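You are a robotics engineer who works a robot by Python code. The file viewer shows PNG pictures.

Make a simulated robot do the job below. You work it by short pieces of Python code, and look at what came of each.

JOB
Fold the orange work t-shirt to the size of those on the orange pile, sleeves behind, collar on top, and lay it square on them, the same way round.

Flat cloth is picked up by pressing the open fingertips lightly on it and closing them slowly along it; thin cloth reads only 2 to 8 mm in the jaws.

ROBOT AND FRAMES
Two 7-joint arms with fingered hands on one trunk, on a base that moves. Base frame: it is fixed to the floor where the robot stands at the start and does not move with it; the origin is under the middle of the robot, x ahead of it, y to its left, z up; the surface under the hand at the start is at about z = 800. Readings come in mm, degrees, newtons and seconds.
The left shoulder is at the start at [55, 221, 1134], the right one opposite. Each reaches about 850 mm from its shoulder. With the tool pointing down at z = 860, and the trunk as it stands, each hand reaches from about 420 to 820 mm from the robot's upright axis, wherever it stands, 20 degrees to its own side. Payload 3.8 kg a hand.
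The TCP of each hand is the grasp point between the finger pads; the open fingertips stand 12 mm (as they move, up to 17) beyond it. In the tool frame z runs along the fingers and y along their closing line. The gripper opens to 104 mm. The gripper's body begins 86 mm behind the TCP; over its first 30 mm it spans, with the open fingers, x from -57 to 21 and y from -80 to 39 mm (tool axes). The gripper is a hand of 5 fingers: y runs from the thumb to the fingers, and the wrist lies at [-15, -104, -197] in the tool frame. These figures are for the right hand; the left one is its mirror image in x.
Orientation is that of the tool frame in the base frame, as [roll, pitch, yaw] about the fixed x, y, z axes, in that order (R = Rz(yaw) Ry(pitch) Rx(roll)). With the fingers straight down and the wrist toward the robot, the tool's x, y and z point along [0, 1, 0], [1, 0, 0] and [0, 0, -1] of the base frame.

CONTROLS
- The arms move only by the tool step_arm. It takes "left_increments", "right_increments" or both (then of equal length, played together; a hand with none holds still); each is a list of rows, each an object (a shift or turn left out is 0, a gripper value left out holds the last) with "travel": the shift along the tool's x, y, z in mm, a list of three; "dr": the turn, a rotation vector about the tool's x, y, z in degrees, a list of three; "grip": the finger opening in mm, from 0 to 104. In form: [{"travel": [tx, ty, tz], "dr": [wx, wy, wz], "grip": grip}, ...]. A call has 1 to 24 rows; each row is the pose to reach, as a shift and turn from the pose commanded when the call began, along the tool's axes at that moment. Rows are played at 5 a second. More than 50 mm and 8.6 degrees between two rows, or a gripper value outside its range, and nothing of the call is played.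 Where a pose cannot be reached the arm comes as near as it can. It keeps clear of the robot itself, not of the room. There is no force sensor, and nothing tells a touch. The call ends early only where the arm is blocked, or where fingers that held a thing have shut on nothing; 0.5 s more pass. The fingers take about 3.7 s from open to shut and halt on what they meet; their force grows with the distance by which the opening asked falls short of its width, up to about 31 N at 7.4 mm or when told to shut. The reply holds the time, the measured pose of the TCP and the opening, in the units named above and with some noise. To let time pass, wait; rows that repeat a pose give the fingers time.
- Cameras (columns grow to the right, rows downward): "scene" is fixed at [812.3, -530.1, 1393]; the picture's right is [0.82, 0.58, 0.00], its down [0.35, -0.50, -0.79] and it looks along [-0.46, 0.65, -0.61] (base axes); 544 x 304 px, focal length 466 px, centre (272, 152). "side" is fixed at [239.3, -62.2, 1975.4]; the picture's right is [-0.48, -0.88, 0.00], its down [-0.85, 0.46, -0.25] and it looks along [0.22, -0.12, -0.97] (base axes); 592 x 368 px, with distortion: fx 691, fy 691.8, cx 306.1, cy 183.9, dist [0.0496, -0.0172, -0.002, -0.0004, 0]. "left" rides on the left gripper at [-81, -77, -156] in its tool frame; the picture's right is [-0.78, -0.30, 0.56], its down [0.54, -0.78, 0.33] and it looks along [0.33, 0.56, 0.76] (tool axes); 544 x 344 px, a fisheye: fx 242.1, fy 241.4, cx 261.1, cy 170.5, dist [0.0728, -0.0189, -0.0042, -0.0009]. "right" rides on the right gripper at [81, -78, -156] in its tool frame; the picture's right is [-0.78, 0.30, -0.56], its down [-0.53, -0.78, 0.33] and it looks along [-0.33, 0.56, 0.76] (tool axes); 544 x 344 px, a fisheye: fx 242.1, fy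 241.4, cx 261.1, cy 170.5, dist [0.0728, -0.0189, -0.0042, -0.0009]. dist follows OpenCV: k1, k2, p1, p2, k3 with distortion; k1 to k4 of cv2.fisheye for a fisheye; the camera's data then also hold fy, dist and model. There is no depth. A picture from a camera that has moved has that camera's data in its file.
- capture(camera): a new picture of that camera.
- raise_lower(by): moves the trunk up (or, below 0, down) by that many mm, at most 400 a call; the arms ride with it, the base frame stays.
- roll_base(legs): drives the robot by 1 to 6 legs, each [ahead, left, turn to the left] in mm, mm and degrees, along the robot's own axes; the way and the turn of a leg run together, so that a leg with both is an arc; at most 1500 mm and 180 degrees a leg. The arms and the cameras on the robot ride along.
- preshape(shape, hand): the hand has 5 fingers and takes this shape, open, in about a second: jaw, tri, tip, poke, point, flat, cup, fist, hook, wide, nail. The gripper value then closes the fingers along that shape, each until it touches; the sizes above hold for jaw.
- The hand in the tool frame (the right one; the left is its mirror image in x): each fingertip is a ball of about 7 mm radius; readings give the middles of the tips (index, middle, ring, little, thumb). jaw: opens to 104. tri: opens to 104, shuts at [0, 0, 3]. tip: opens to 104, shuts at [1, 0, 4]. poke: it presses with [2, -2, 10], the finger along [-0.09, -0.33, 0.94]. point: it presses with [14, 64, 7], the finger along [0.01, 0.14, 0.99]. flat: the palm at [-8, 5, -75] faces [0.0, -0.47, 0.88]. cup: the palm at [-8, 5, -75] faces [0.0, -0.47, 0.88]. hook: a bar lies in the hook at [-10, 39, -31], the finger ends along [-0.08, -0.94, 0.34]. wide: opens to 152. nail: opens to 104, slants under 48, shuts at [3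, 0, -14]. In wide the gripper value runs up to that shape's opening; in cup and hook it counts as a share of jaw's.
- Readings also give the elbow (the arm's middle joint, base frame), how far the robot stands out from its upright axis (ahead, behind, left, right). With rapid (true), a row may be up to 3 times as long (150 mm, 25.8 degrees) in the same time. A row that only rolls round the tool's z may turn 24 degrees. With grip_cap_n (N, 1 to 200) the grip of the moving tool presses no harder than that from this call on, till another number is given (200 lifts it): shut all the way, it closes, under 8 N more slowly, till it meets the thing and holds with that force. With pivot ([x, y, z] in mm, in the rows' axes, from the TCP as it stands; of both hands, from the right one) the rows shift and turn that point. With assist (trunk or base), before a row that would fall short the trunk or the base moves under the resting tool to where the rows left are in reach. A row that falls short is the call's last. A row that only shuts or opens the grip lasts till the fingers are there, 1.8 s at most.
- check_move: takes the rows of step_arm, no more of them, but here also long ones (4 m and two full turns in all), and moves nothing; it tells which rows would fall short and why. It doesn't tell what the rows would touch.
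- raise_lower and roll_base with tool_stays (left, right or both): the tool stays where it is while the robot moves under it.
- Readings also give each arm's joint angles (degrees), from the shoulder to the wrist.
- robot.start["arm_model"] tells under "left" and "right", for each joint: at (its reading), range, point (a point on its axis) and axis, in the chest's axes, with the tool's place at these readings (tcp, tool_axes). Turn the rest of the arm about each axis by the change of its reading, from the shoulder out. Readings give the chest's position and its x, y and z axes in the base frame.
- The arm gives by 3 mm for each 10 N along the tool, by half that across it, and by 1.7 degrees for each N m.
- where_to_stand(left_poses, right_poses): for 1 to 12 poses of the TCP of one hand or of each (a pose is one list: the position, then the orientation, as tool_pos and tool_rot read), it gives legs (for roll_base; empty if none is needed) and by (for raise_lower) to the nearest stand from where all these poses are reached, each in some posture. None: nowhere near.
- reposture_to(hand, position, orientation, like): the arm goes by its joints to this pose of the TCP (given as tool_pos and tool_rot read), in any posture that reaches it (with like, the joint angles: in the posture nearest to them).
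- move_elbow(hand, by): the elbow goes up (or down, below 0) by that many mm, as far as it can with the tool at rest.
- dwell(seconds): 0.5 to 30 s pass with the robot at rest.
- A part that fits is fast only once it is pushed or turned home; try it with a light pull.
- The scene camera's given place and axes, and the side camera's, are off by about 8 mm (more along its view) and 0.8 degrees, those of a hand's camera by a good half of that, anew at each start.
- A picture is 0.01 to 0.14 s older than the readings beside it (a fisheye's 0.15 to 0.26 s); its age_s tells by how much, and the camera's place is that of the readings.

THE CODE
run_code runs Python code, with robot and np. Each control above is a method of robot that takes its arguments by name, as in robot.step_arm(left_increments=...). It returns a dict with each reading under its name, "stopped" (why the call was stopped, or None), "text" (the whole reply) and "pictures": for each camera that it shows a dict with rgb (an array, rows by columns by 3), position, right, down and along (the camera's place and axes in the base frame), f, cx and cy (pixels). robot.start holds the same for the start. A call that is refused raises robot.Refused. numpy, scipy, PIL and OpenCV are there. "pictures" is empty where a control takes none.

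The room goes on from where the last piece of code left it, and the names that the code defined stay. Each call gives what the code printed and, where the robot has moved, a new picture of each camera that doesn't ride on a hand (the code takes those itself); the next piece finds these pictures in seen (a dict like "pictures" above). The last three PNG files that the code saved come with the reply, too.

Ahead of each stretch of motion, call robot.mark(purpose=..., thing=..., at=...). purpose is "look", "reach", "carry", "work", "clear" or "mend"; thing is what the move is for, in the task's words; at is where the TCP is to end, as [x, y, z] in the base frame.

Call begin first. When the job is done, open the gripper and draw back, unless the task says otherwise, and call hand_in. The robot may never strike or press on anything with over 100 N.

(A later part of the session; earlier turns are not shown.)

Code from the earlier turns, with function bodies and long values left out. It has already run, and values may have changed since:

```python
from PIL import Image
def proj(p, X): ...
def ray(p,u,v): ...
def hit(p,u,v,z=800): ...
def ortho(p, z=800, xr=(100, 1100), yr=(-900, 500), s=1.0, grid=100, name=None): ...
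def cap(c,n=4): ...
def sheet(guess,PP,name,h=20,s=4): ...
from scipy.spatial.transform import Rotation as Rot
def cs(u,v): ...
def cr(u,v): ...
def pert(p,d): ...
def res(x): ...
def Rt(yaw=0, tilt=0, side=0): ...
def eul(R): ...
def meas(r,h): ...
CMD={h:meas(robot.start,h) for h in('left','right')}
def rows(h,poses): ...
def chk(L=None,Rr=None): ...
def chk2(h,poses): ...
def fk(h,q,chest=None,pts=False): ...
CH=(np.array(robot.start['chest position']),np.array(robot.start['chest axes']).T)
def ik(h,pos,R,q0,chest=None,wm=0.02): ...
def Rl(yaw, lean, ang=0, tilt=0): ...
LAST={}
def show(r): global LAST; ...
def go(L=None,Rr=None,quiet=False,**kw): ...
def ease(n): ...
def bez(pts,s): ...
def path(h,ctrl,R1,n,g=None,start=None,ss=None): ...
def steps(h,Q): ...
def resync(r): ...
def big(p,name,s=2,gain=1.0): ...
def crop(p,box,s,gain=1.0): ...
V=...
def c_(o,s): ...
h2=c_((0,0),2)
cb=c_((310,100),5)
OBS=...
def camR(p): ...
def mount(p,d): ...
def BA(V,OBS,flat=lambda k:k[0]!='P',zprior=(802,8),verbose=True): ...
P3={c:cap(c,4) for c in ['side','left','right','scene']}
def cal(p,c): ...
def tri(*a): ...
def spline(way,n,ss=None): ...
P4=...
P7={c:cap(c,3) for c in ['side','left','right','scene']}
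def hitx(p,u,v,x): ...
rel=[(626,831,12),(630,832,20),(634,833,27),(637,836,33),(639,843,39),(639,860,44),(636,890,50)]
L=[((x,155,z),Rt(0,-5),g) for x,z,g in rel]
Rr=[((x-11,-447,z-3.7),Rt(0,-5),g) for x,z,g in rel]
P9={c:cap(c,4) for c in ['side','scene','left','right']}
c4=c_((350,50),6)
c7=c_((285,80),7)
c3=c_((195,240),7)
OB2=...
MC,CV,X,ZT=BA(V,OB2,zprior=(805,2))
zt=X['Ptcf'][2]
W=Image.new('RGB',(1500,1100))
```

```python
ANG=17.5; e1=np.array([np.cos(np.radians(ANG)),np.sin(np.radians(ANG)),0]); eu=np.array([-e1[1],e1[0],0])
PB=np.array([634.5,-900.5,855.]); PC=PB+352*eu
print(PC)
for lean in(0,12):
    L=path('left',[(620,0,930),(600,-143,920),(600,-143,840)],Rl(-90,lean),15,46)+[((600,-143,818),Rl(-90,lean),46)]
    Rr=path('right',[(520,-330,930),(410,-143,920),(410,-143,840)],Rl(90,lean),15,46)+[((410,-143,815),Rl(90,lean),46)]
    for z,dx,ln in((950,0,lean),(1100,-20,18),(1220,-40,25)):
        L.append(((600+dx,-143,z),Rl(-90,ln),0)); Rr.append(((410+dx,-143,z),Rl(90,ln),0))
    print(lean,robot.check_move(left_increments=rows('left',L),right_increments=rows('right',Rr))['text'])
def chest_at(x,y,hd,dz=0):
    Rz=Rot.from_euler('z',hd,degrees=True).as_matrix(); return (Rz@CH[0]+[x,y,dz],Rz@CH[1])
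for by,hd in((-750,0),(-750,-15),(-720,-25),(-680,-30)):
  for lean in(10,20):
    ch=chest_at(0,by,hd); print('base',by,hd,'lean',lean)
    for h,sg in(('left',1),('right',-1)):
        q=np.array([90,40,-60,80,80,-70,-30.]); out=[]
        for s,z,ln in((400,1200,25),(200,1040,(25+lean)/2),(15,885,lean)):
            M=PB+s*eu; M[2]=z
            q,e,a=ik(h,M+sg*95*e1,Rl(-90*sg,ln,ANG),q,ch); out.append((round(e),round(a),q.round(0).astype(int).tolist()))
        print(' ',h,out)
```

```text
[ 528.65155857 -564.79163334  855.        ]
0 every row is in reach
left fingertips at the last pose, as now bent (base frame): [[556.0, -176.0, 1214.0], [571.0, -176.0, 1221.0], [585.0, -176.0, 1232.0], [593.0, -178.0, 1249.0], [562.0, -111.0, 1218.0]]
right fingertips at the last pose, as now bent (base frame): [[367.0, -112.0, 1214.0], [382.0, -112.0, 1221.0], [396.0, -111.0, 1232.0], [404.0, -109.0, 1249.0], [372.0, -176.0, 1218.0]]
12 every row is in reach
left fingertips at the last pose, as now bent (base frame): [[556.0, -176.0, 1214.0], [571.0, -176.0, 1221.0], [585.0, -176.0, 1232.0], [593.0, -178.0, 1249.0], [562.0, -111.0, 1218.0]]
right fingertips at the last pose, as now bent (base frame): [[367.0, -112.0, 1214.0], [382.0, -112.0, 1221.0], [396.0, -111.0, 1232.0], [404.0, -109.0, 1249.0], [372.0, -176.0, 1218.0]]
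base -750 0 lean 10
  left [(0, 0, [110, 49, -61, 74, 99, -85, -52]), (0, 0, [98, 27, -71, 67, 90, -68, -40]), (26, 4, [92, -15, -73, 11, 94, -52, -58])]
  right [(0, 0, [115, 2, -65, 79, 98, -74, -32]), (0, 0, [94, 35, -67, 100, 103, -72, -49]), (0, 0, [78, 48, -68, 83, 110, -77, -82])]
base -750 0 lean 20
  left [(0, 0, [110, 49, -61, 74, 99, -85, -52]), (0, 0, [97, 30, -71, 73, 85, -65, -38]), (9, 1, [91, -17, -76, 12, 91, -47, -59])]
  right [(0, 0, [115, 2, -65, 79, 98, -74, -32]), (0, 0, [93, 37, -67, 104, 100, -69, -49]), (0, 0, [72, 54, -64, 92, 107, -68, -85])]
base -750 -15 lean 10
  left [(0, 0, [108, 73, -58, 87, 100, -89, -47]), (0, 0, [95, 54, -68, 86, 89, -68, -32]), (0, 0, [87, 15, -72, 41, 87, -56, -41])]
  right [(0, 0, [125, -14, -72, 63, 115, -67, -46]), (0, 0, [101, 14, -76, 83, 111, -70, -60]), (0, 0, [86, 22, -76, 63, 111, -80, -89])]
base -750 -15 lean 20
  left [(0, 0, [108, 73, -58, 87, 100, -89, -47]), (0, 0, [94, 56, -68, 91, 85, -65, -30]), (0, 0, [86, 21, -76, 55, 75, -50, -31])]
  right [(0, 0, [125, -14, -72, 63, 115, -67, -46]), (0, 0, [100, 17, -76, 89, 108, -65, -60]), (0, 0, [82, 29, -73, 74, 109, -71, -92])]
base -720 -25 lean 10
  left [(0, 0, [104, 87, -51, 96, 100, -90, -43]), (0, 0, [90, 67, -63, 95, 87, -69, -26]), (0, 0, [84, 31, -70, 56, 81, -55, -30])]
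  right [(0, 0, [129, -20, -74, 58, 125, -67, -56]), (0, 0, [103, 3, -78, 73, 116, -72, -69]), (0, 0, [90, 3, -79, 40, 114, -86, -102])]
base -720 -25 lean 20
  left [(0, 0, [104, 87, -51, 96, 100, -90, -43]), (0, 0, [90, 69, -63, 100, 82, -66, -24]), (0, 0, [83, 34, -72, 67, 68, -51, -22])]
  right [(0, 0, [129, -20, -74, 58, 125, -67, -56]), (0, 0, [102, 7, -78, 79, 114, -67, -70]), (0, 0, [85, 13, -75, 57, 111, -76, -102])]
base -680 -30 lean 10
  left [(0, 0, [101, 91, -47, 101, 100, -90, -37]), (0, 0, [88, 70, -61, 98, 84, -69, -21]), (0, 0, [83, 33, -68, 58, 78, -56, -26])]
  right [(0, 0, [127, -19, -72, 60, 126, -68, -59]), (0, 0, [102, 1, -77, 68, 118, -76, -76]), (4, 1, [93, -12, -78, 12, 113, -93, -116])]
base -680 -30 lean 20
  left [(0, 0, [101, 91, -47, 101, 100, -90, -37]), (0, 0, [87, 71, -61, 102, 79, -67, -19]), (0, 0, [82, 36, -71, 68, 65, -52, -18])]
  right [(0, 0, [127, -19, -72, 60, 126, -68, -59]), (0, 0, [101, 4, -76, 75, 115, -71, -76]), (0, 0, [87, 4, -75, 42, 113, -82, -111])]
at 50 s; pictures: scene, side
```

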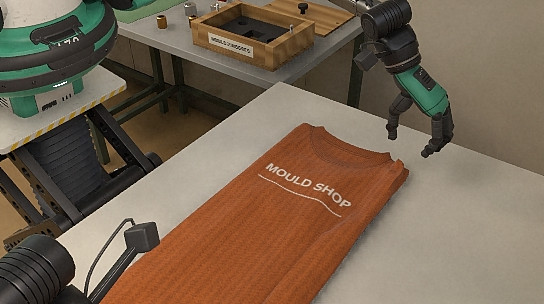

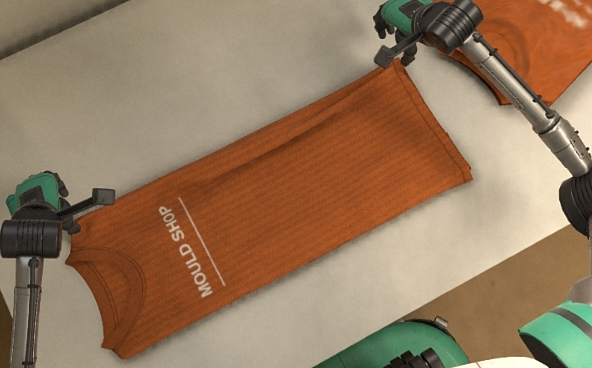

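```python
robot.mark(purpose='reach',thing='orange work t-shirt, middle fold line',at=[598,-143,816])
L=path('left',[(625,20,935),(598,-143,925),(598,-143,840)],Rt(-90),15,50)+[((598,-143,z),Rt(-90),50) for z in(828,820,816)]
Rr=path('right',[(530,-340,935),(408,-143,925),(408,-143,837)],Rt(90),15,50)+[((408,-143,z),Rt(90),50) for z in(825,816,812)]
print(steps('left',L),steps('right',Rr))
c=robot.check_move(left_increments=rows('left',L),right_increments=rows('right',Rr)); print(c['text'])
if 'every row' in c['text'] and max(steps('left',L)[1],steps('right',Rr)[1])<8.6:
    r=go(L,Rr)
    P10={c:cap(c,3) for c in ['side','scene','left','right']}
    big(P10['left'],'l.png'); big(P10['right'],'r.png',2,1.3); big(P10['scene'],'s.png')
```

```text
(np.float64(31.006666248687022), np.float64(8.224865548086493)) (np.float64(37.42163450045195), np.float64(8.224865548086486))
every row is in reach
left fingertips at the last pose, as now bent (base frame): [[592.0, -175.0, 812.0], [609.0, -175.0, 812.0], [626.0, -175.0, 816.0], [640.0, -177.0, 828.0], [599.0, -110.0, 813.0]]
right fingertips at the last pose, as now bent (base frame): [[402.0, -111.0, 808.0], [419.0, -111.0, 808.0], [436.0, -110.0, 812.0], [451.0, -108.0, 824.0], [408.0, -175.0, 809.0]]
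t 54.4 stopped None base [4.4, -137.7, 0.1] chest [14.3, -139.1, 1139.3]
left [597.7, -143.9, 819.7] [179.8, -0.3, 0.0] gap 49.6 err [-0.3 -0.9  3.7] q [76.9, 13.7, -68.0, 52.2, 95.3, -69.1, -61.9] elb [327.1, 125.1, 1034.1]
   tips [[-5.7, 31.0, 4.0], [11.4, 31.9, 3.5], [28.1, 31.8, 0.4], [42.1, 34.8, -11.8], [0.4, -32.9, 3.6]]
right [408.4, -143.1, 815.3] [179.7, 0.3, -180.0] gap 48.1 err [ 0.4 -0.1  3.3] q [44.7, 32.3, -48.9, 110.4, 70.1, -75.9, -34.5] elb [222.0, -497.1, 935.0]
   tips [[5.9, 31.6, 3.1], [-11.5, 31.5, 3.6], [-28.1, 33.4, -0.2], [-43.4, 35.5, -12.8], [0.0, -32.6, 2.9]]
at 55 s; pictures: scene, side, l.png, r.png, s.png
```

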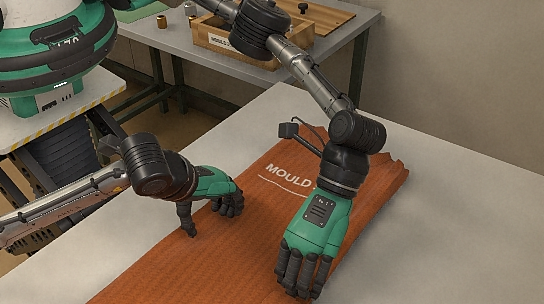

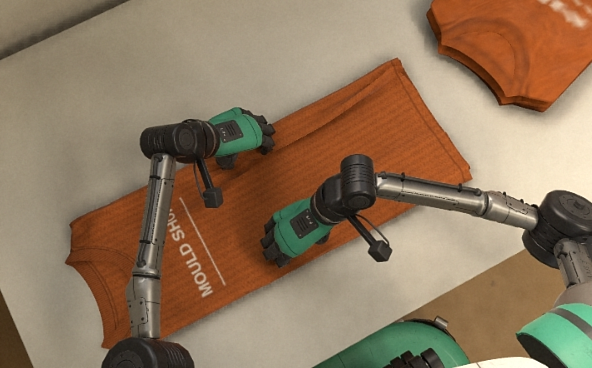

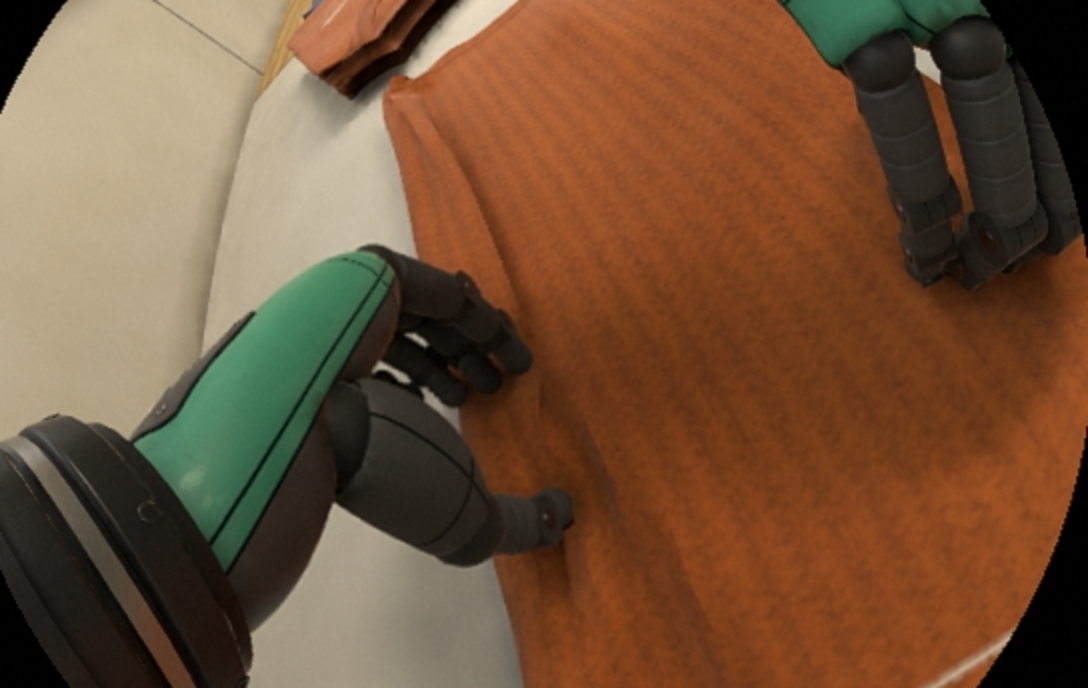

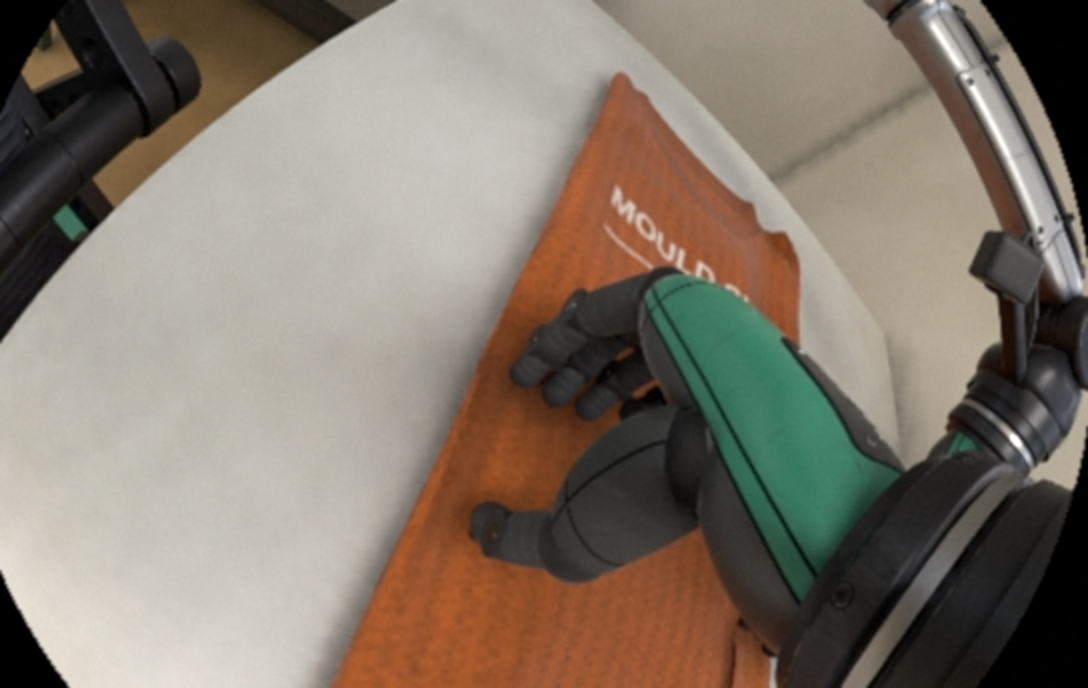

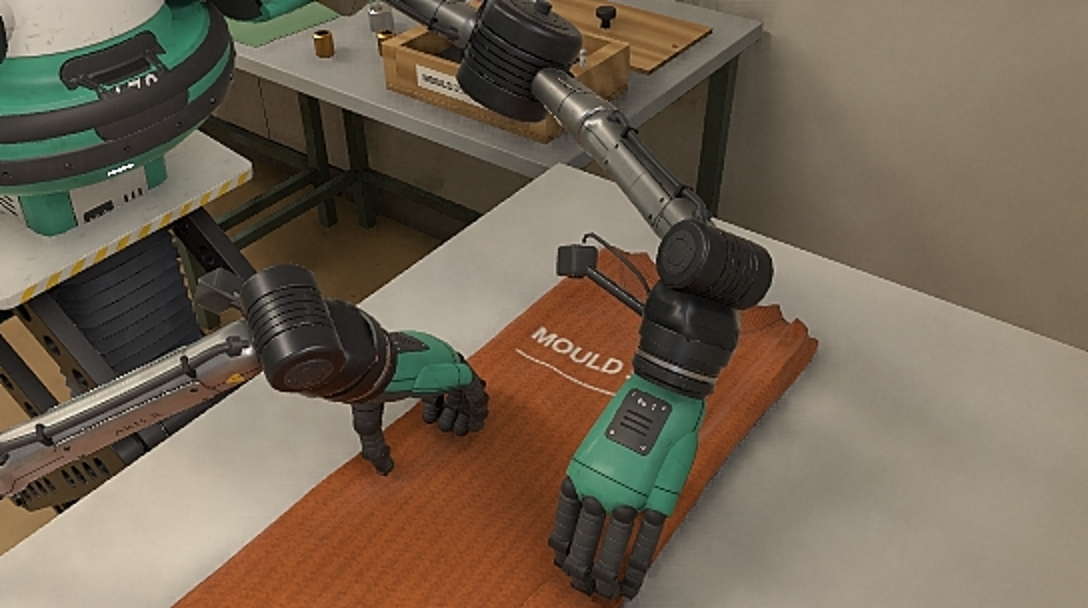

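```python
gs=list(np.linspace(44,0,9))+[0]
r=go([((598,-143,816.3),Rt(-90),g) for g in gs],[((408,-143,812.3),Rt(90),g) for g in gs])
big(cap('left',2),'l0.png')
robot.mark(purpose='work',thing='orange work t-shirt, fold in half',at=[560,-143,1225])
zs=[824,838,858,880,900]
r=go([((599,-143,z),Rt(-90),0) for z in zs],[((407,-143,z-4),Rt(90),0) for z in zs])
P11={c:cap(c,3) for c in ['side','scene','left','right']}
big(P11['left'],'l.png'); big(P11['right'],'r.png',2,1.3); big(P11['scene'],'s.png')
```

```text
t 58.9 stopped None base [4.5, -137.7, 0.1] chest [14.7, -139.4, 1139.2]
left [598.3, -143.6, 818.9] [180.0, -0.3, 0.1] gap 6.3 err [ 0.3 -0.6  2.6] q [76.9, 13.8, -68.1, 52.3, 95.2, -69.1, -61.8] elb [328.1, 125.2, 1034.0]
   tips [[-13.3, 10.2, 3.3], [11.4, 8.0, 1.7], [26.9, 7.9, 0.1], [42.8, 9.2, -12.2], [-2.5, 1.1, -2.7]]
right [408.7, -142.6, 815.7] [179.6, 0.2, 180.0] gap 7.4 err [0.7 0.4 3.4] q [44.7, 32.3, -48.9, 110.4, 70.2, -75.9, -34.4] elb [222.1, -497.1, 933.7]
   tips [[8.0, 11.7, 4.6], [-11.0, 10.7, 3.1], [-26.6, 6.8, 0.3], [-42.8, 8.4, -12.2], [1.0, -0.9, -1.2]]
t 61.2 stopped None base [4.4, -137.7, 0.1] chest [15.4, -139.2, 1139.6]
left [599.2, -143.1, 900.0] [-179.8, -0.2, 0.1] gap 2.2 err [ 0.2 -0.1  0. ] q [83.9, 15.9, -67.5, 57.3, 97.4, -74.6, -55.2] elb [336.1, 136.0, 1069.8]
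   tips [[-15.5, 8.3, 2.7], [10.4, 9.4, 3.9], [27.9, 4.1, 0.9], [43.2, 6.0, -12.4], [-1.3, 4.1, -2.4]]
right [407.4, -144.2, 896.9] [179.8, 0.1, 180.0] gap 5.2 err [ 0.4 -1.2  0.9] q [52.1, 31.3, -44.9, 114.7, 75.5, -84.4, -27.0] elb [249.0, -494.1, 958.2]
   tips [[4.5, 12.6, 4.1], [-11.7, 11.2, 4.4], [-27.0, 5.7, 0.8], [-43.2, 7.0, -12.4], [1.0, -0.9, -1.2]]
at 61 s; pictures: scene, side, l.png, r.png, s.png
```

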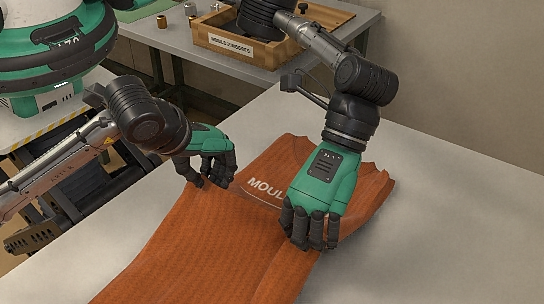

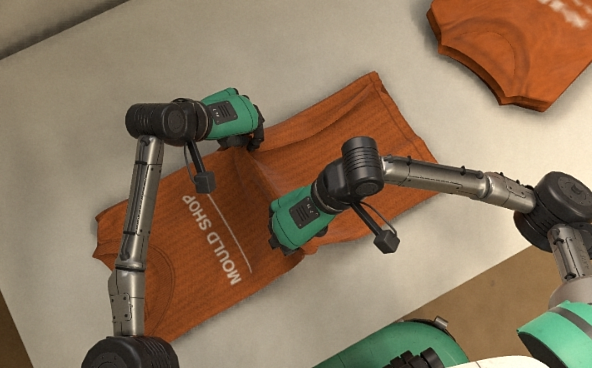

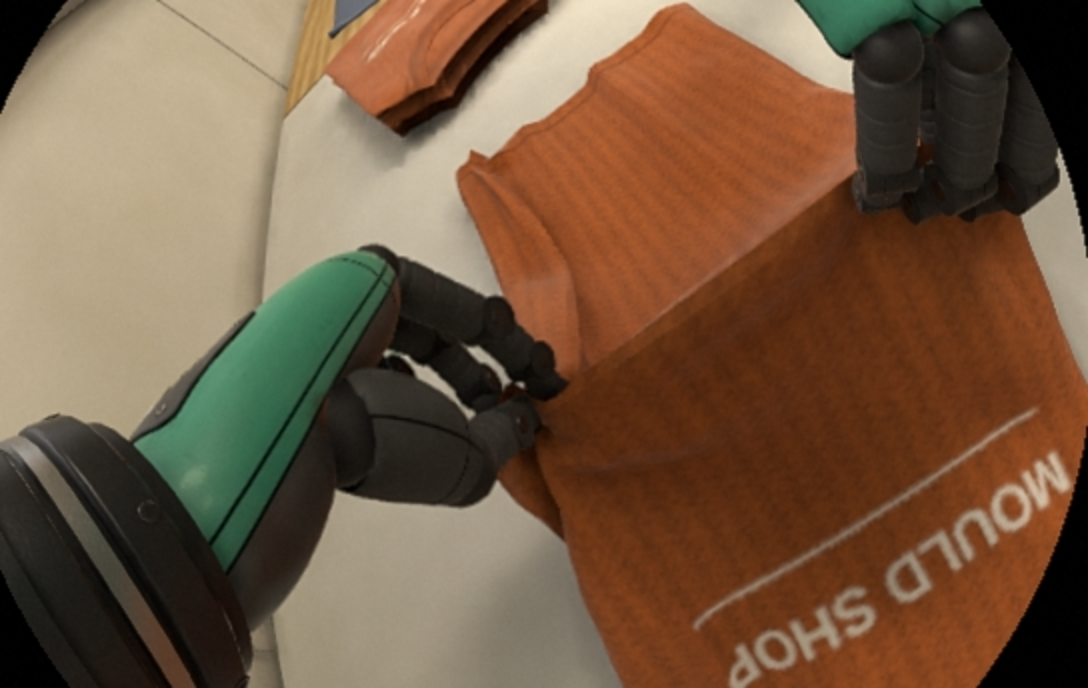

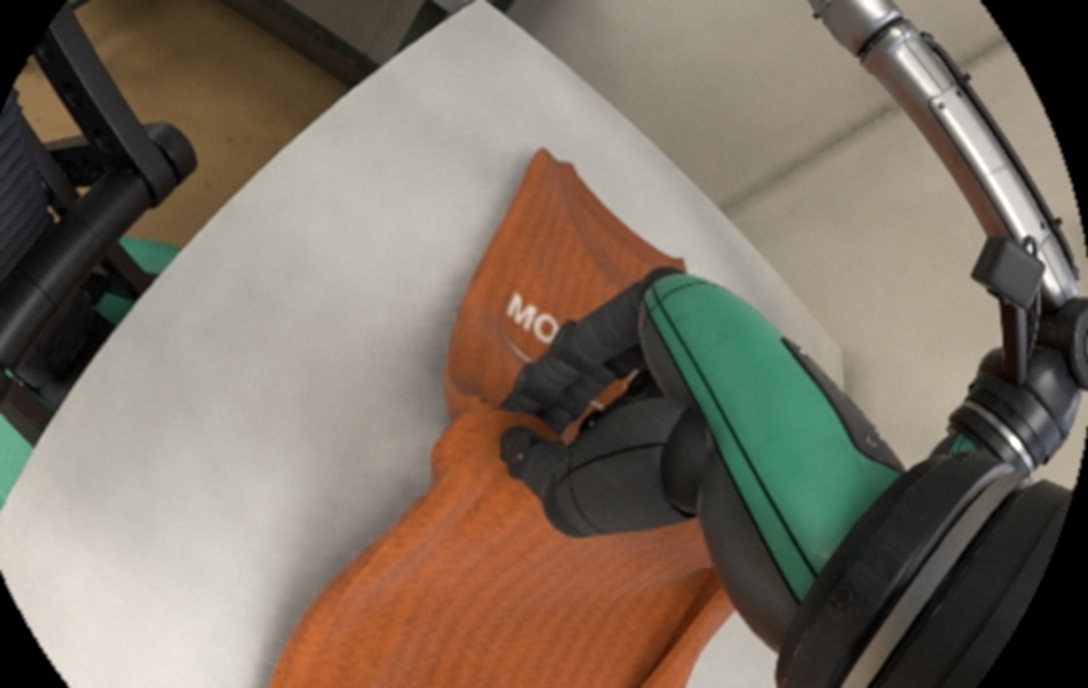

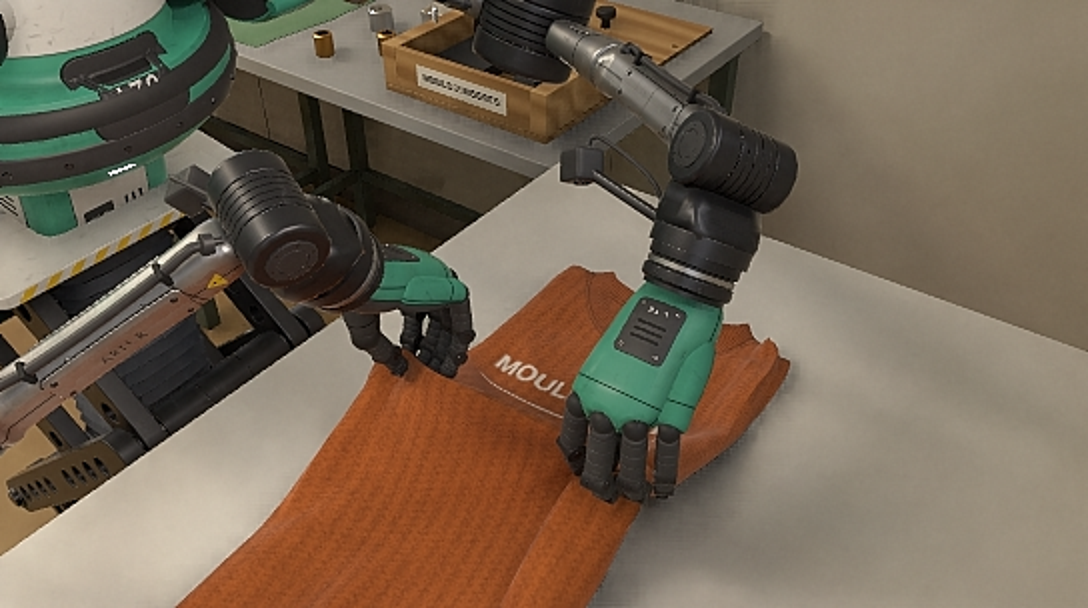

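```python
HALF=96.5
def pair(M,ang,leanL,leanR=None,g=0,half=None,tiltL=0,tiltR=0):
    half=HALF if half is None else half
    leanR=leanL if leanR is None else leanR
    e=np.array([np.cos(np.radians(ang)),np.sin(np.radians(ang)),0]); M=np.array(M,float)
    return (M+half*e,Rl(-90,leanL,ang,tiltL),g),(M-half*e-[0,0,3.5],Rl(90,leanR,ang,tiltR),g)
for by,hd in((-720,-10),(-735,-12),(-750,-12),(-750,-8)):
    ch=chest_at(0,by,hd); print('base',by,hd)
    for i,h in enumerate(('left','right')):
        q=np.array(LAST[h+'_joint angles']); out=[]
        for s,z,ln in((430,1195,25),(400,1195,25),(200,1040,20),(15,885,15)):
            M=PB+s*eu; M[2]=z; T=pair(M,ANG,ln)[i]
            q,e,a=ik(h,T[0],T[1],q,ch); out.append((round(e),round(a),q.round(0).astype(int).tolist()))
        print(' ',h,out)
W=spline([(503,-143,900,0,0),(495,-100,965,0,5),(480,0,1075,0,14),(465,90,1165,3,21),(452,160,1195,14,24),(445,200,1198,29,25)],20)
Q=[pair(w[:3],w[3],w[4]) for w in W]; L=[q[0] for q in Q]; Rr=[q[1] for q in Q]
print(steps('left',L),steps('right',Rr)); chk(L,Rr)
```

```text
base -720 -10
  left [(0, 0, [109, 67, -60, 86, 101, -86, -47]), (0, 0, [114, 65, -67, 86, 101, -83, -45]), (0, 0, [100, 43, -76, 82, 88, -64, -30]), (0, 0, [91, -5, -76, 19, 90, -51, -51])]
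  right [(0, 0, [116, -9, -65, 73, 101, -72, -37]), (0, 0, [119, -3, -69, 76, 108, -69, -40]), (0, 0, [96, 27, -72, 94, 107, -70, -58]), (0, 0, [81, 37, -71, 75, 110, -76, -91])]
base -735 -12
  left [(0, 0, [109, 72, -59, 87, 101, -87, -49]), (0, 0, [114, 69, -66, 87, 102, -85, -46]), (0, 0, [100, 48, -75, 85, 89, -64, -31]), (0, 0, [89, 8, -77, 36, 86, -51, -42])]
  right [(0, 0, [120, -13, -68, 68, 106, -69, -40]), (0, 0, [123, -7, -73, 72, 112, -66, -43]), (0, 0, [99, 22, -75, 91, 109, -68, -59]), (0, 0, [83, 32, -74, 73, 110, -75, -90])]
base -750 -12
  left [(0, 0, [109, 73, -59, 85, 102, -88, -51]), (0, 0, [114, 70, -66, 86, 102, -85, -49]), (0, 0, [99, 50, -75, 85, 90, -64, -32]), (0, 0, [89, 11, -78, 41, 86, -51, -41])]
  right [(0, 0, [123, -16, -71, 64, 109, -67, -41]), (0, 0, [125, -10, -75, 68, 115, -65, -43]), (0, 0, [101, 20, -77, 90, 109, -66, -58]), (0, 0, [83, 31, -75, 74, 110, -74, -89])]
base -750 -8
  left [(0, 0, [110, 66, -61, 82, 102, -87, -52]), (0, 0, [114, 64, -68, 82, 103, -84, -50]), (0, 0, [100, 43, -76, 81, 90, -64, -34]), (0, 0, [91, -1, -77, 26, 91, -51, -50])]
  right [(0, 0, [119, -12, -68, 69, 102, -70, -37]), (0, 0, [122, -5, -72, 73, 109, -67, -39]), (0, 0, [99, 26, -75, 94, 107, -67, -55]), (0, 0, [81, 38, -73, 79, 110, -73, -87])]
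(np.float64(33.4884975382861), np.float64(5.608399280095151)) (np.float64(32.747692381856695), np.float64(5.608399280095154))
every row is in reach
left fingertips at the last pose, as now bent (base frame): [[522.0, 233.0, 1190.0], [542.0, 243.0, 1200.0], [552.0, 255.0, 1209.0], [561.0, 257.0, 1228.0], [528.0, 241.0, 1200.0]]
right fingertips at the last pose, as now bent (base frame): [[352.0, 163.0, 1189.0], [366.0, 168.0, 1196.0], [380.0, 169.0, 1206.0], [387.0, 175.0, 1224.0], [360.0, 151.0, 1196.0]]
at 61 s; pictures: scene, side
```

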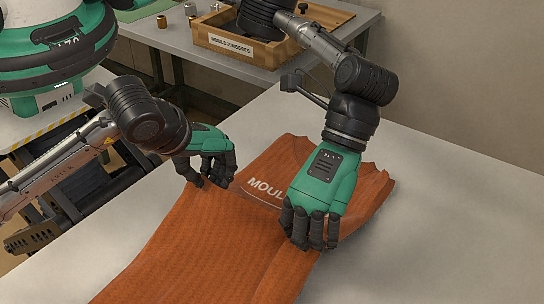

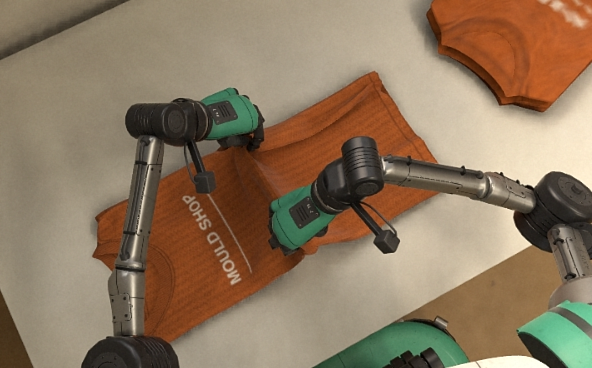

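```python
robot.mark(purpose='work',thing='orange work t-shirt, fold in half',at=[529,247,1198])
r=go(L,Rr)
P12={c:cap(c,3) for c in ['side','scene','left','right']}
big(P12['left'],'l.png'); big(P12['right'],'r.png',2,1.3); big(P12['scene'],'s.png')
```

```text
t 65.9 stopped None base [4.4, -137.6, 0.1] chest [15.5, -138.8, 1139.1]
left [528.7, 246.5, 1198.6] [179.8, -25.0, 29.3] gap 2.2 err [-0.7 -0.3  0.6] q [102.4, 68.9, -49.9, 86.4, 98.2, -90.5, -48.1] elb [178.9, 346.0, 1159.9]
   tips [[-15.5, 8.3, 2.7], [9.8, 8.9, 4.6], [27.9, 4.1, 0.9], [43.2, 6.0, -12.4], [-1.5, 5.1, -2.0]]
right [361.5, 153.2, 1195.6] [-179.9, 25.3, -150.9] gap 3.3 err [ 0.9 -0.   1.1] q [122.6, -11.6, -70.3, 68.4, 108.9, -67.5, -40.3] elb [307.9, -273.9, 1254.1]
   tips [[5.4, 12.8, 4.6], [-10.8, 10.8, 3.4], [-26.4, 4.5, 1.2], [-43.2, 7.0, -12.4], [1.4, -0.2, 0.1]]
at 69 s; pictures: scene, side, l.png, r.png, s.png
```

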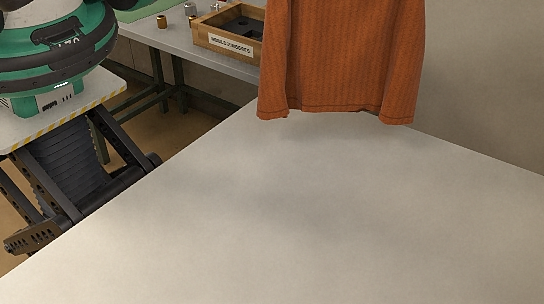

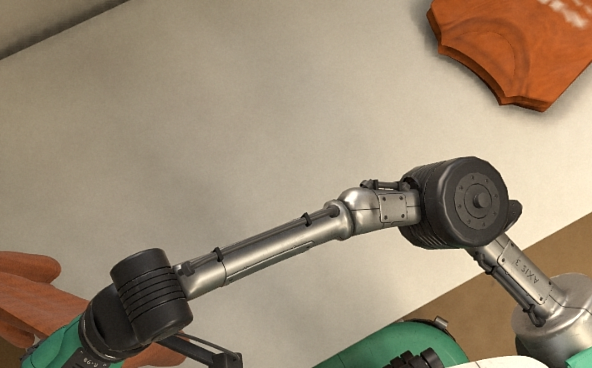

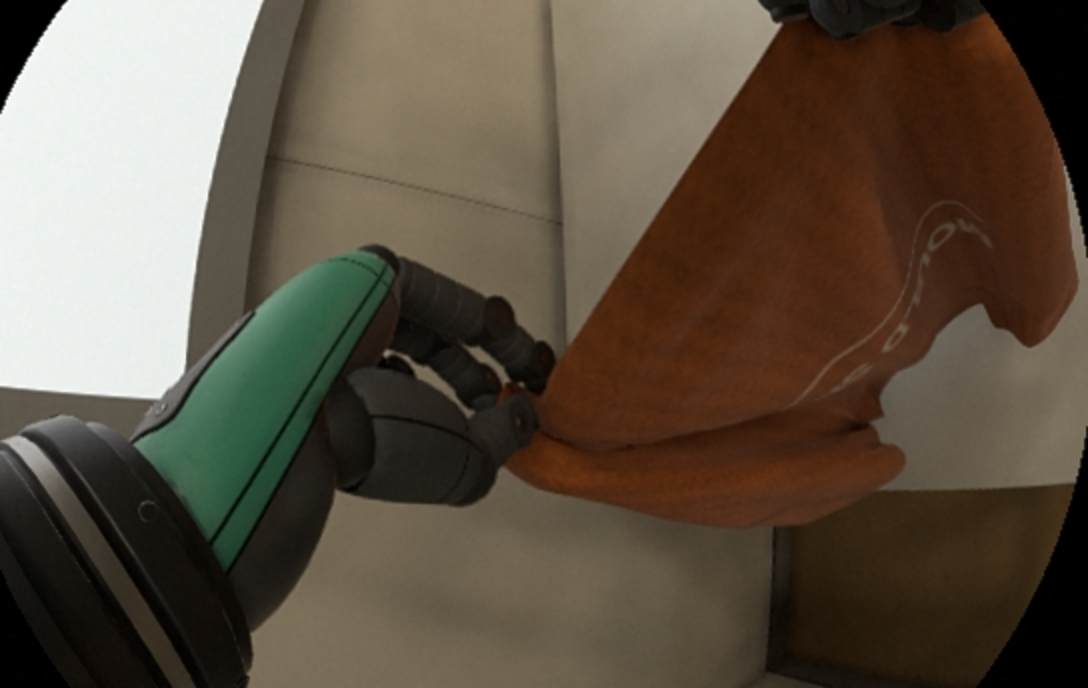

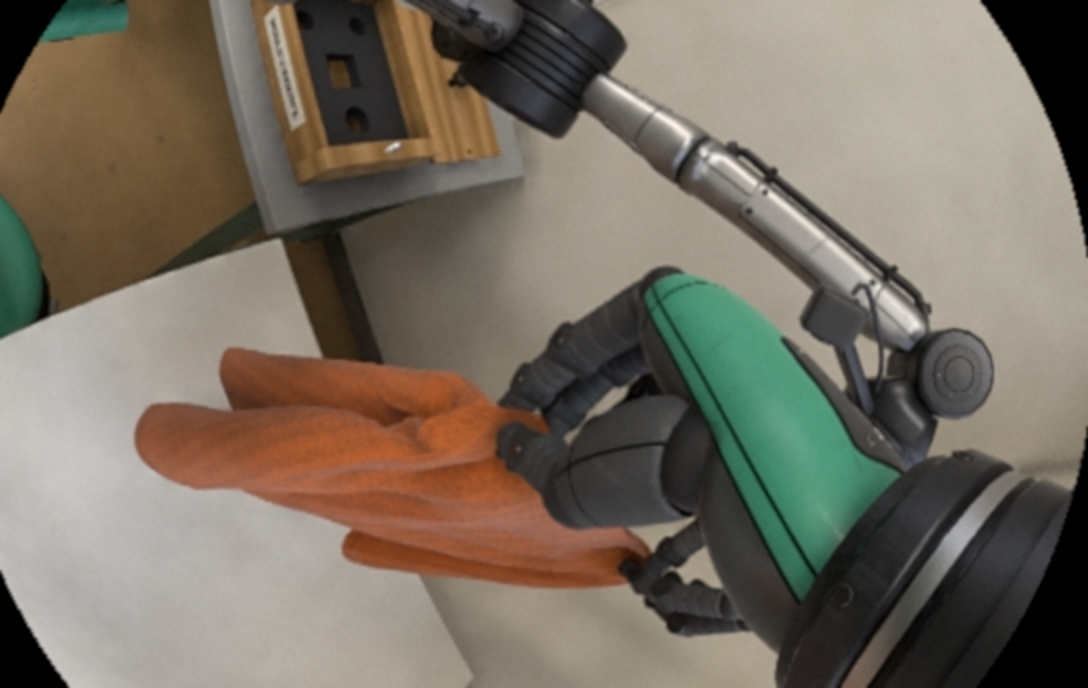

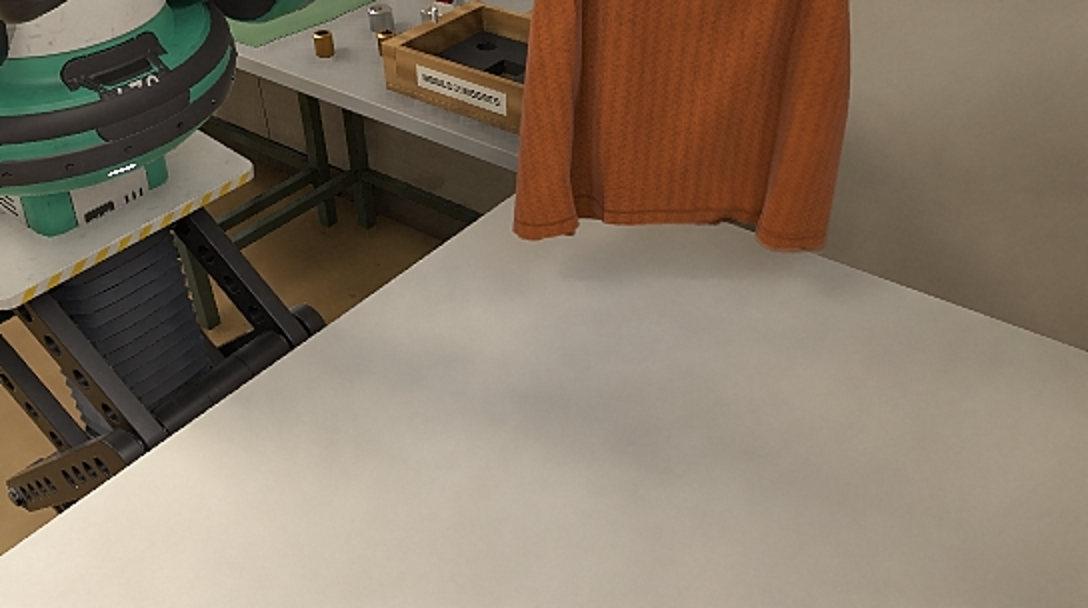

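```python
Sc=cal(P12['scene'],'scene'); Rc=cal(P12['right'],'right'); Lc=cal(P12['left'],'left'); Sd=cal(P12['side'],'side')
print('hem near',tri((Sc,h2(530,238)),(Rc,h2(138,440))))
print('hem far',tri((Sc,h2(790,250)),(Rc,h2(345,548)),(Sd,(60,268))))
print('collar near shoulder',tri((Lc,h2(1032,345)),(Rc,h2(226,355))))
print('roller',tri((cal(P11['scene'],'scene'),h2(318,318)),(cal(P11['right'],'right'),h2(180,150))),tri((cal(P10['right'],'right'),h2(185,70)),(cal(P10['scene'],'scene'),h2(318,318))))
print('table corner',hit(CV['r7'],*h2(728,676),805),hit(CV['r7'],*h2(860,270),805))
print(LAST['stands out'])
```

```text
hem near (array([357.2,  90.3, 867.1]), [array([-1.9,  0.6]), array([2.3, 0.7])])
hem far (array([570.1, 218.3, 860.8]), [array([-6.1,  1.8]), array([-0.1,  1. ]), array([-7.3, -2.3])])
collar near shoulder (array([346.9, 219.1, 792.4]), [array([7.2, 1. ]), array([1. , 6.6])])
roller (array([156.7, -24.7, 749.6]), [array([-0.4,  0.4]), array([ 0.5, -0.5])]) (array([160.6, -28.1, 751.4]), [array([ 0.9, -2. ]), array([-0.4,  1.2])])
table corner [  214.61067656 -1038.18754716   805.        ] [  951.52512455 -1056.06064923   805.        ]
[580.0, 320.0, 550.0, 320.0]
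at 69 s; pictures: none, as the robot has not moved
```

```python
ch=chest_at(-8,-735,-10)
for i,h in enumerate(('left','right')):
    q=np.array(LAST[h+'_joint angles']); out=[]
    for s,z,ln in((420,1170,25),(200,1020,24),(15,885,22),(0,885,22),(-15,885,25)):
        M=PB+s*eu; M[2]=z; T=pair(M,ANG,ln)[i]
        q,e,a=ik(h,T[0],T[1],q,ch); out.append((round(e),round(a),q.round(0).astype(int).tolist()))
    print(' ',h,out)
robot.mark(purpose='carry',thing='orange work t-shirt, to the orange pile',at=[580,-450,1198])
r=robot.roll_base(legs=[[-8,-596,0],[0,0,-10]]); resync(r); show(r); print(r['text'][:300])
P13={c:cap(c,3) for c in ['side','scene','left','right']}
big(P13['left'],'l.png'); big(P13['right'],'r.png',2,1.3); big(P13['side'],'s.png')
```

```text
left [(0, 0, [104, 68, -59, 87, 100, -84, -49]), (0, 0, [93, 45, -70, 85, 81, -63, -32]), (0, 0, [88, 5, -75, 38, 77, -47, -40]), (0, 0, [89, -1, -76, 28, 80, -47, -45]), (0, 0, [90, -5, -78, 23, 81, -43, -46])]
  right [(0, 0, [121, -7, -76, 73, 111, -63, -41]), (0, 0, [98, 27, -78, 96, 106, -62, -60]), (0, 0, [80, 39, -72, 80, 110, -68, -93]), (0, 0, [78, 39, -68, 78, 108, -71, -95]), (0, 0, [75, 40, -64, 78, 107, -71, -98])]
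t 72.8 stopped None base [-9.4, -736.3, -10.0] chest [7.5, -738.0, 1139.3]
left [581.3, -448.8, 1198.2] [179.9, -25.0, 19.0] gap 2.2 err [0. 0. 0.] q [102.4, 68.9, -49.9, 86.3, 98.2, -90.5, -48.2] elb [254.9, -289.9, 1159.9]
   tips [[-15.5, 8.3, 2.7], [12.1, 8.6, 3.7], [27.9, 4.1, 0.9], [43.2, 6.0, -12.4], [-1.5, 5.1, -2.0]]
right [399.3, -512.2, 1194.8] [-179.9, 25.2, -161.2] gap 0.7 err [0. 0. 0.] q [122.4, -11.5, -70.3, 68.7, 108.8, -67.4, -40.1] elb [271.9, -924.1, 1254.0]
   tips [[5.4, 12.8, 4.6], [-11.1, 6.5, 3.5], [-27.8, 3.1, 0.7], [-41.6, 3.8, -11.5], [1.4, -0.2, 0.1]]
time_s: 72.8
left_tool_pos: [581.3, -448.8, 1198.2]
left_tool_rot: [179.9, -25.0, 19.0]
left_finger_gap: 2.2
left_shape: jaw
left_fingertips: [[-15.5, 8.3, 2.7], [12.1, 8.6, 3.7], [27.9, 4.1, 0.9], [43.2, 6.0, -12.4], [-1.5, 5.1, -2.0]]
left_joint angles: [102.4, 68.9, -49.9, 86.3, 98.2, -90.5, -48.
at 76 s; pictures: scene, side, l.png, r.png, s.png
```

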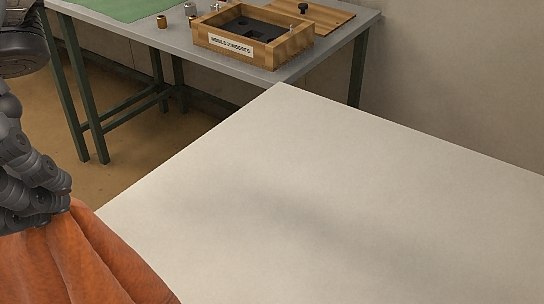

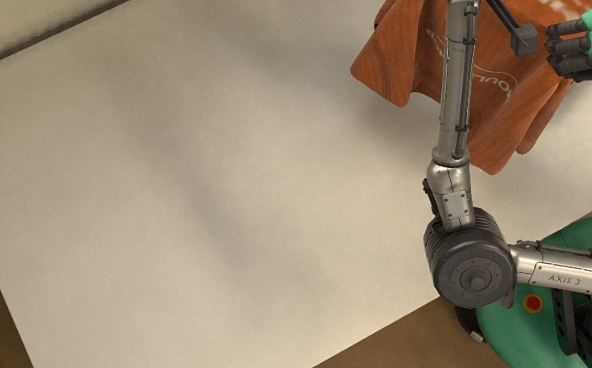

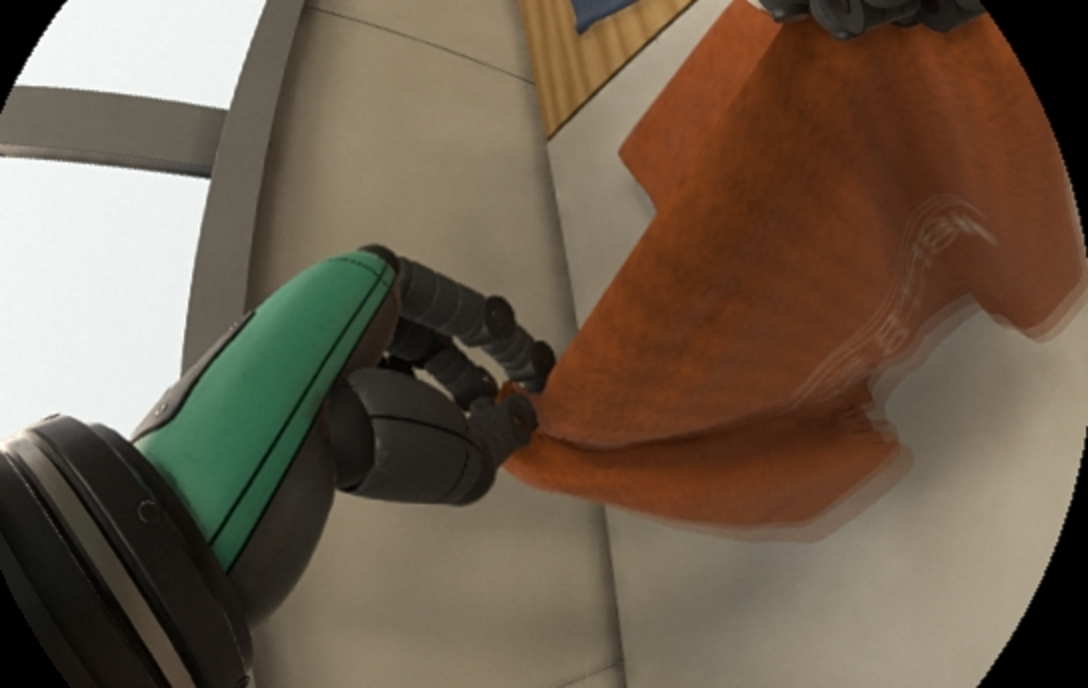

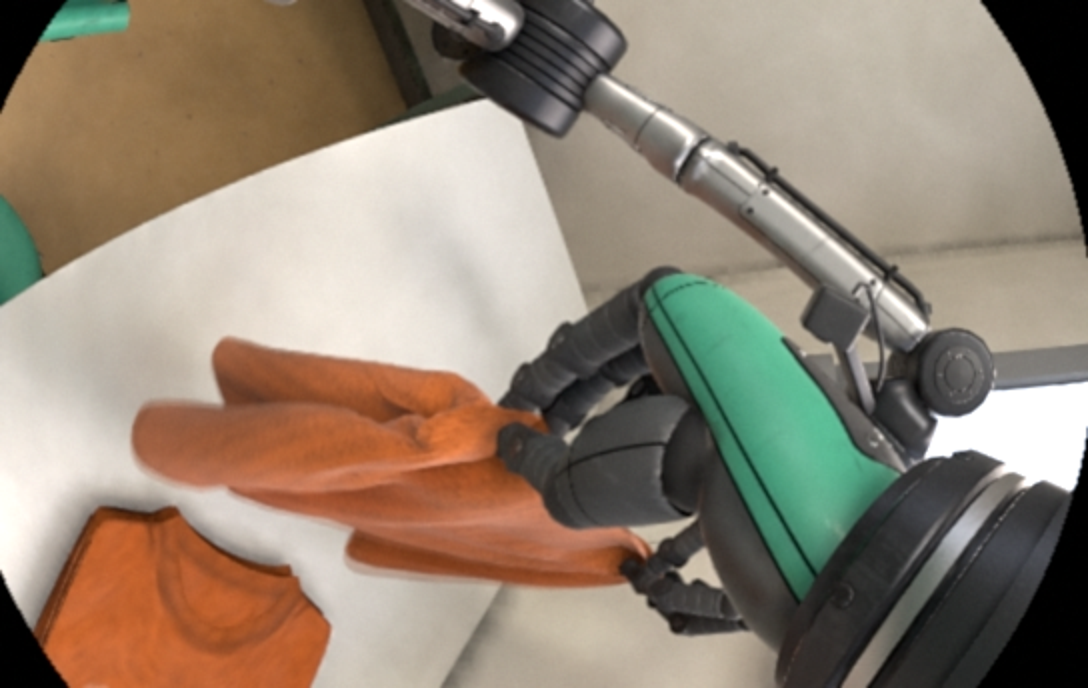

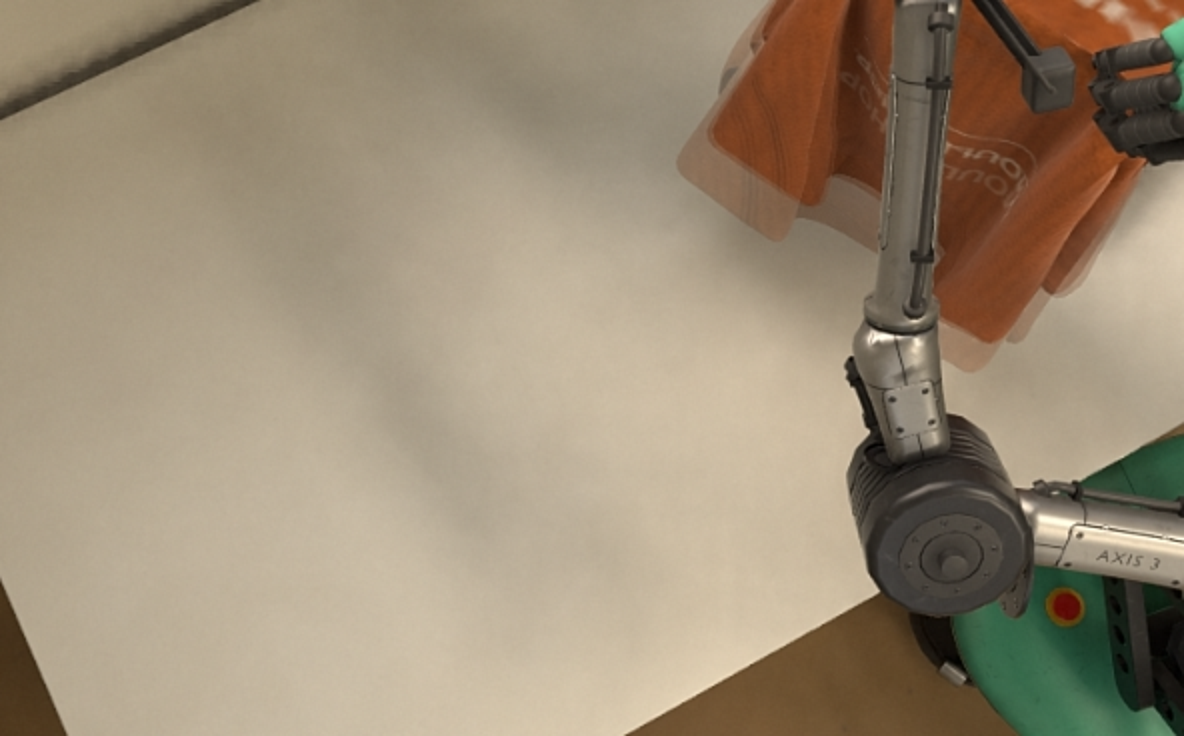

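```python
Rc=cal(P13['right'],'right'); Lc=cal(P13['left'],'left')
for k,uv in(('Ptsn',(100,516)),('Ptcn',(174,516)),('Ptcf',(292,577)),('Ptsf',(330,627))):
    print(k,X[k].round(0),hit(Rc,*h2(*uv),X[k][2]).round(0))
print('Ptbf',X['Ptbf'].round(0),hit(Lc,*h2(619,152),856).round(0))
W=Image.new('RGB',(1400,600))
W.paste(ortho(Rc,z=852,xr=(350,830),yr=(-1000,-420),s=1.2,grid=50),(0,0)); W.paste(ortho(Lc,z=852,xr=(350,830),yr=(-1000,-420),s=1.2,grid=50),(700,0)); W.save('a.png')
Mnow=(CMD['left'][0]+CMD['right'][0])/2; print(Mnow,(Mnow-PB)@eu,(Mnow-PB)@e1, np.linalg.norm(CMD['left'][0]-CMD['right'][0]))
def sp(s,z,t=0): 
    M=PB+s*eu+t*e1; M[2]=z; return M
way=[(*Mnow[:2],1198,19,25),(*sp(420,1172)[:3],18,25),(*sp(360,1152),ANG,25),(*sp(290,1105),ANG,25),(*sp(200,1025),ANG,24),(*sp(110,945),ANG,23),(*sp(18,888),ANG,22)]
W=spline(way,22); Q=[pair(w[:3],w[3],w[4]) for w in W]; L=[q[0] for q in Q]; Rr=[q[1] for q in Q]
print(steps('left',L),steps('right',Rr)); chk(L,Rr)
```

```text
Ptsn [ 413. -647.  849.] [ 412. -642.  849.]
Ptcn [ 461. -586.  843.] [ 459. -592.  843.]
Ptcf [ 600. -542.  843.] [ 599. -546.  843.]
Ptsf [ 669. -559.  856.] [ 671. -558.  856.]
Ptbf [ 763. -861.  856.] [ 766. -860.  856.]
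[ 490.3 -480.5 1196.5] 443.9228956027715 -11.229548506099643 192.7566341270774
(np.float64(33.26705217708516), np.float64(0.40255404851916005)) (np.float64(33.26705217708516), np.float64(0.40255404851915966))
every row is in reach
left fingertips at the last pose, as now bent (base frame): [[711.0, -867.0, 880.0], [736.0, -861.0, 889.0], [746.0, -852.0, 898.0], [756.0, -851.0, 916.0], [720.0, -861.0, 890.0]]
right fingertips at the last pose, as now bent (base frame): [[530.0, -901.0, 877.0], [546.0, -903.0, 886.0], [562.0, -902.0, 894.0], [569.0, -898.0, 911.0], [536.0, -913.0, 884.0]]
at 77 s; pictures: scene, side, a.png
```

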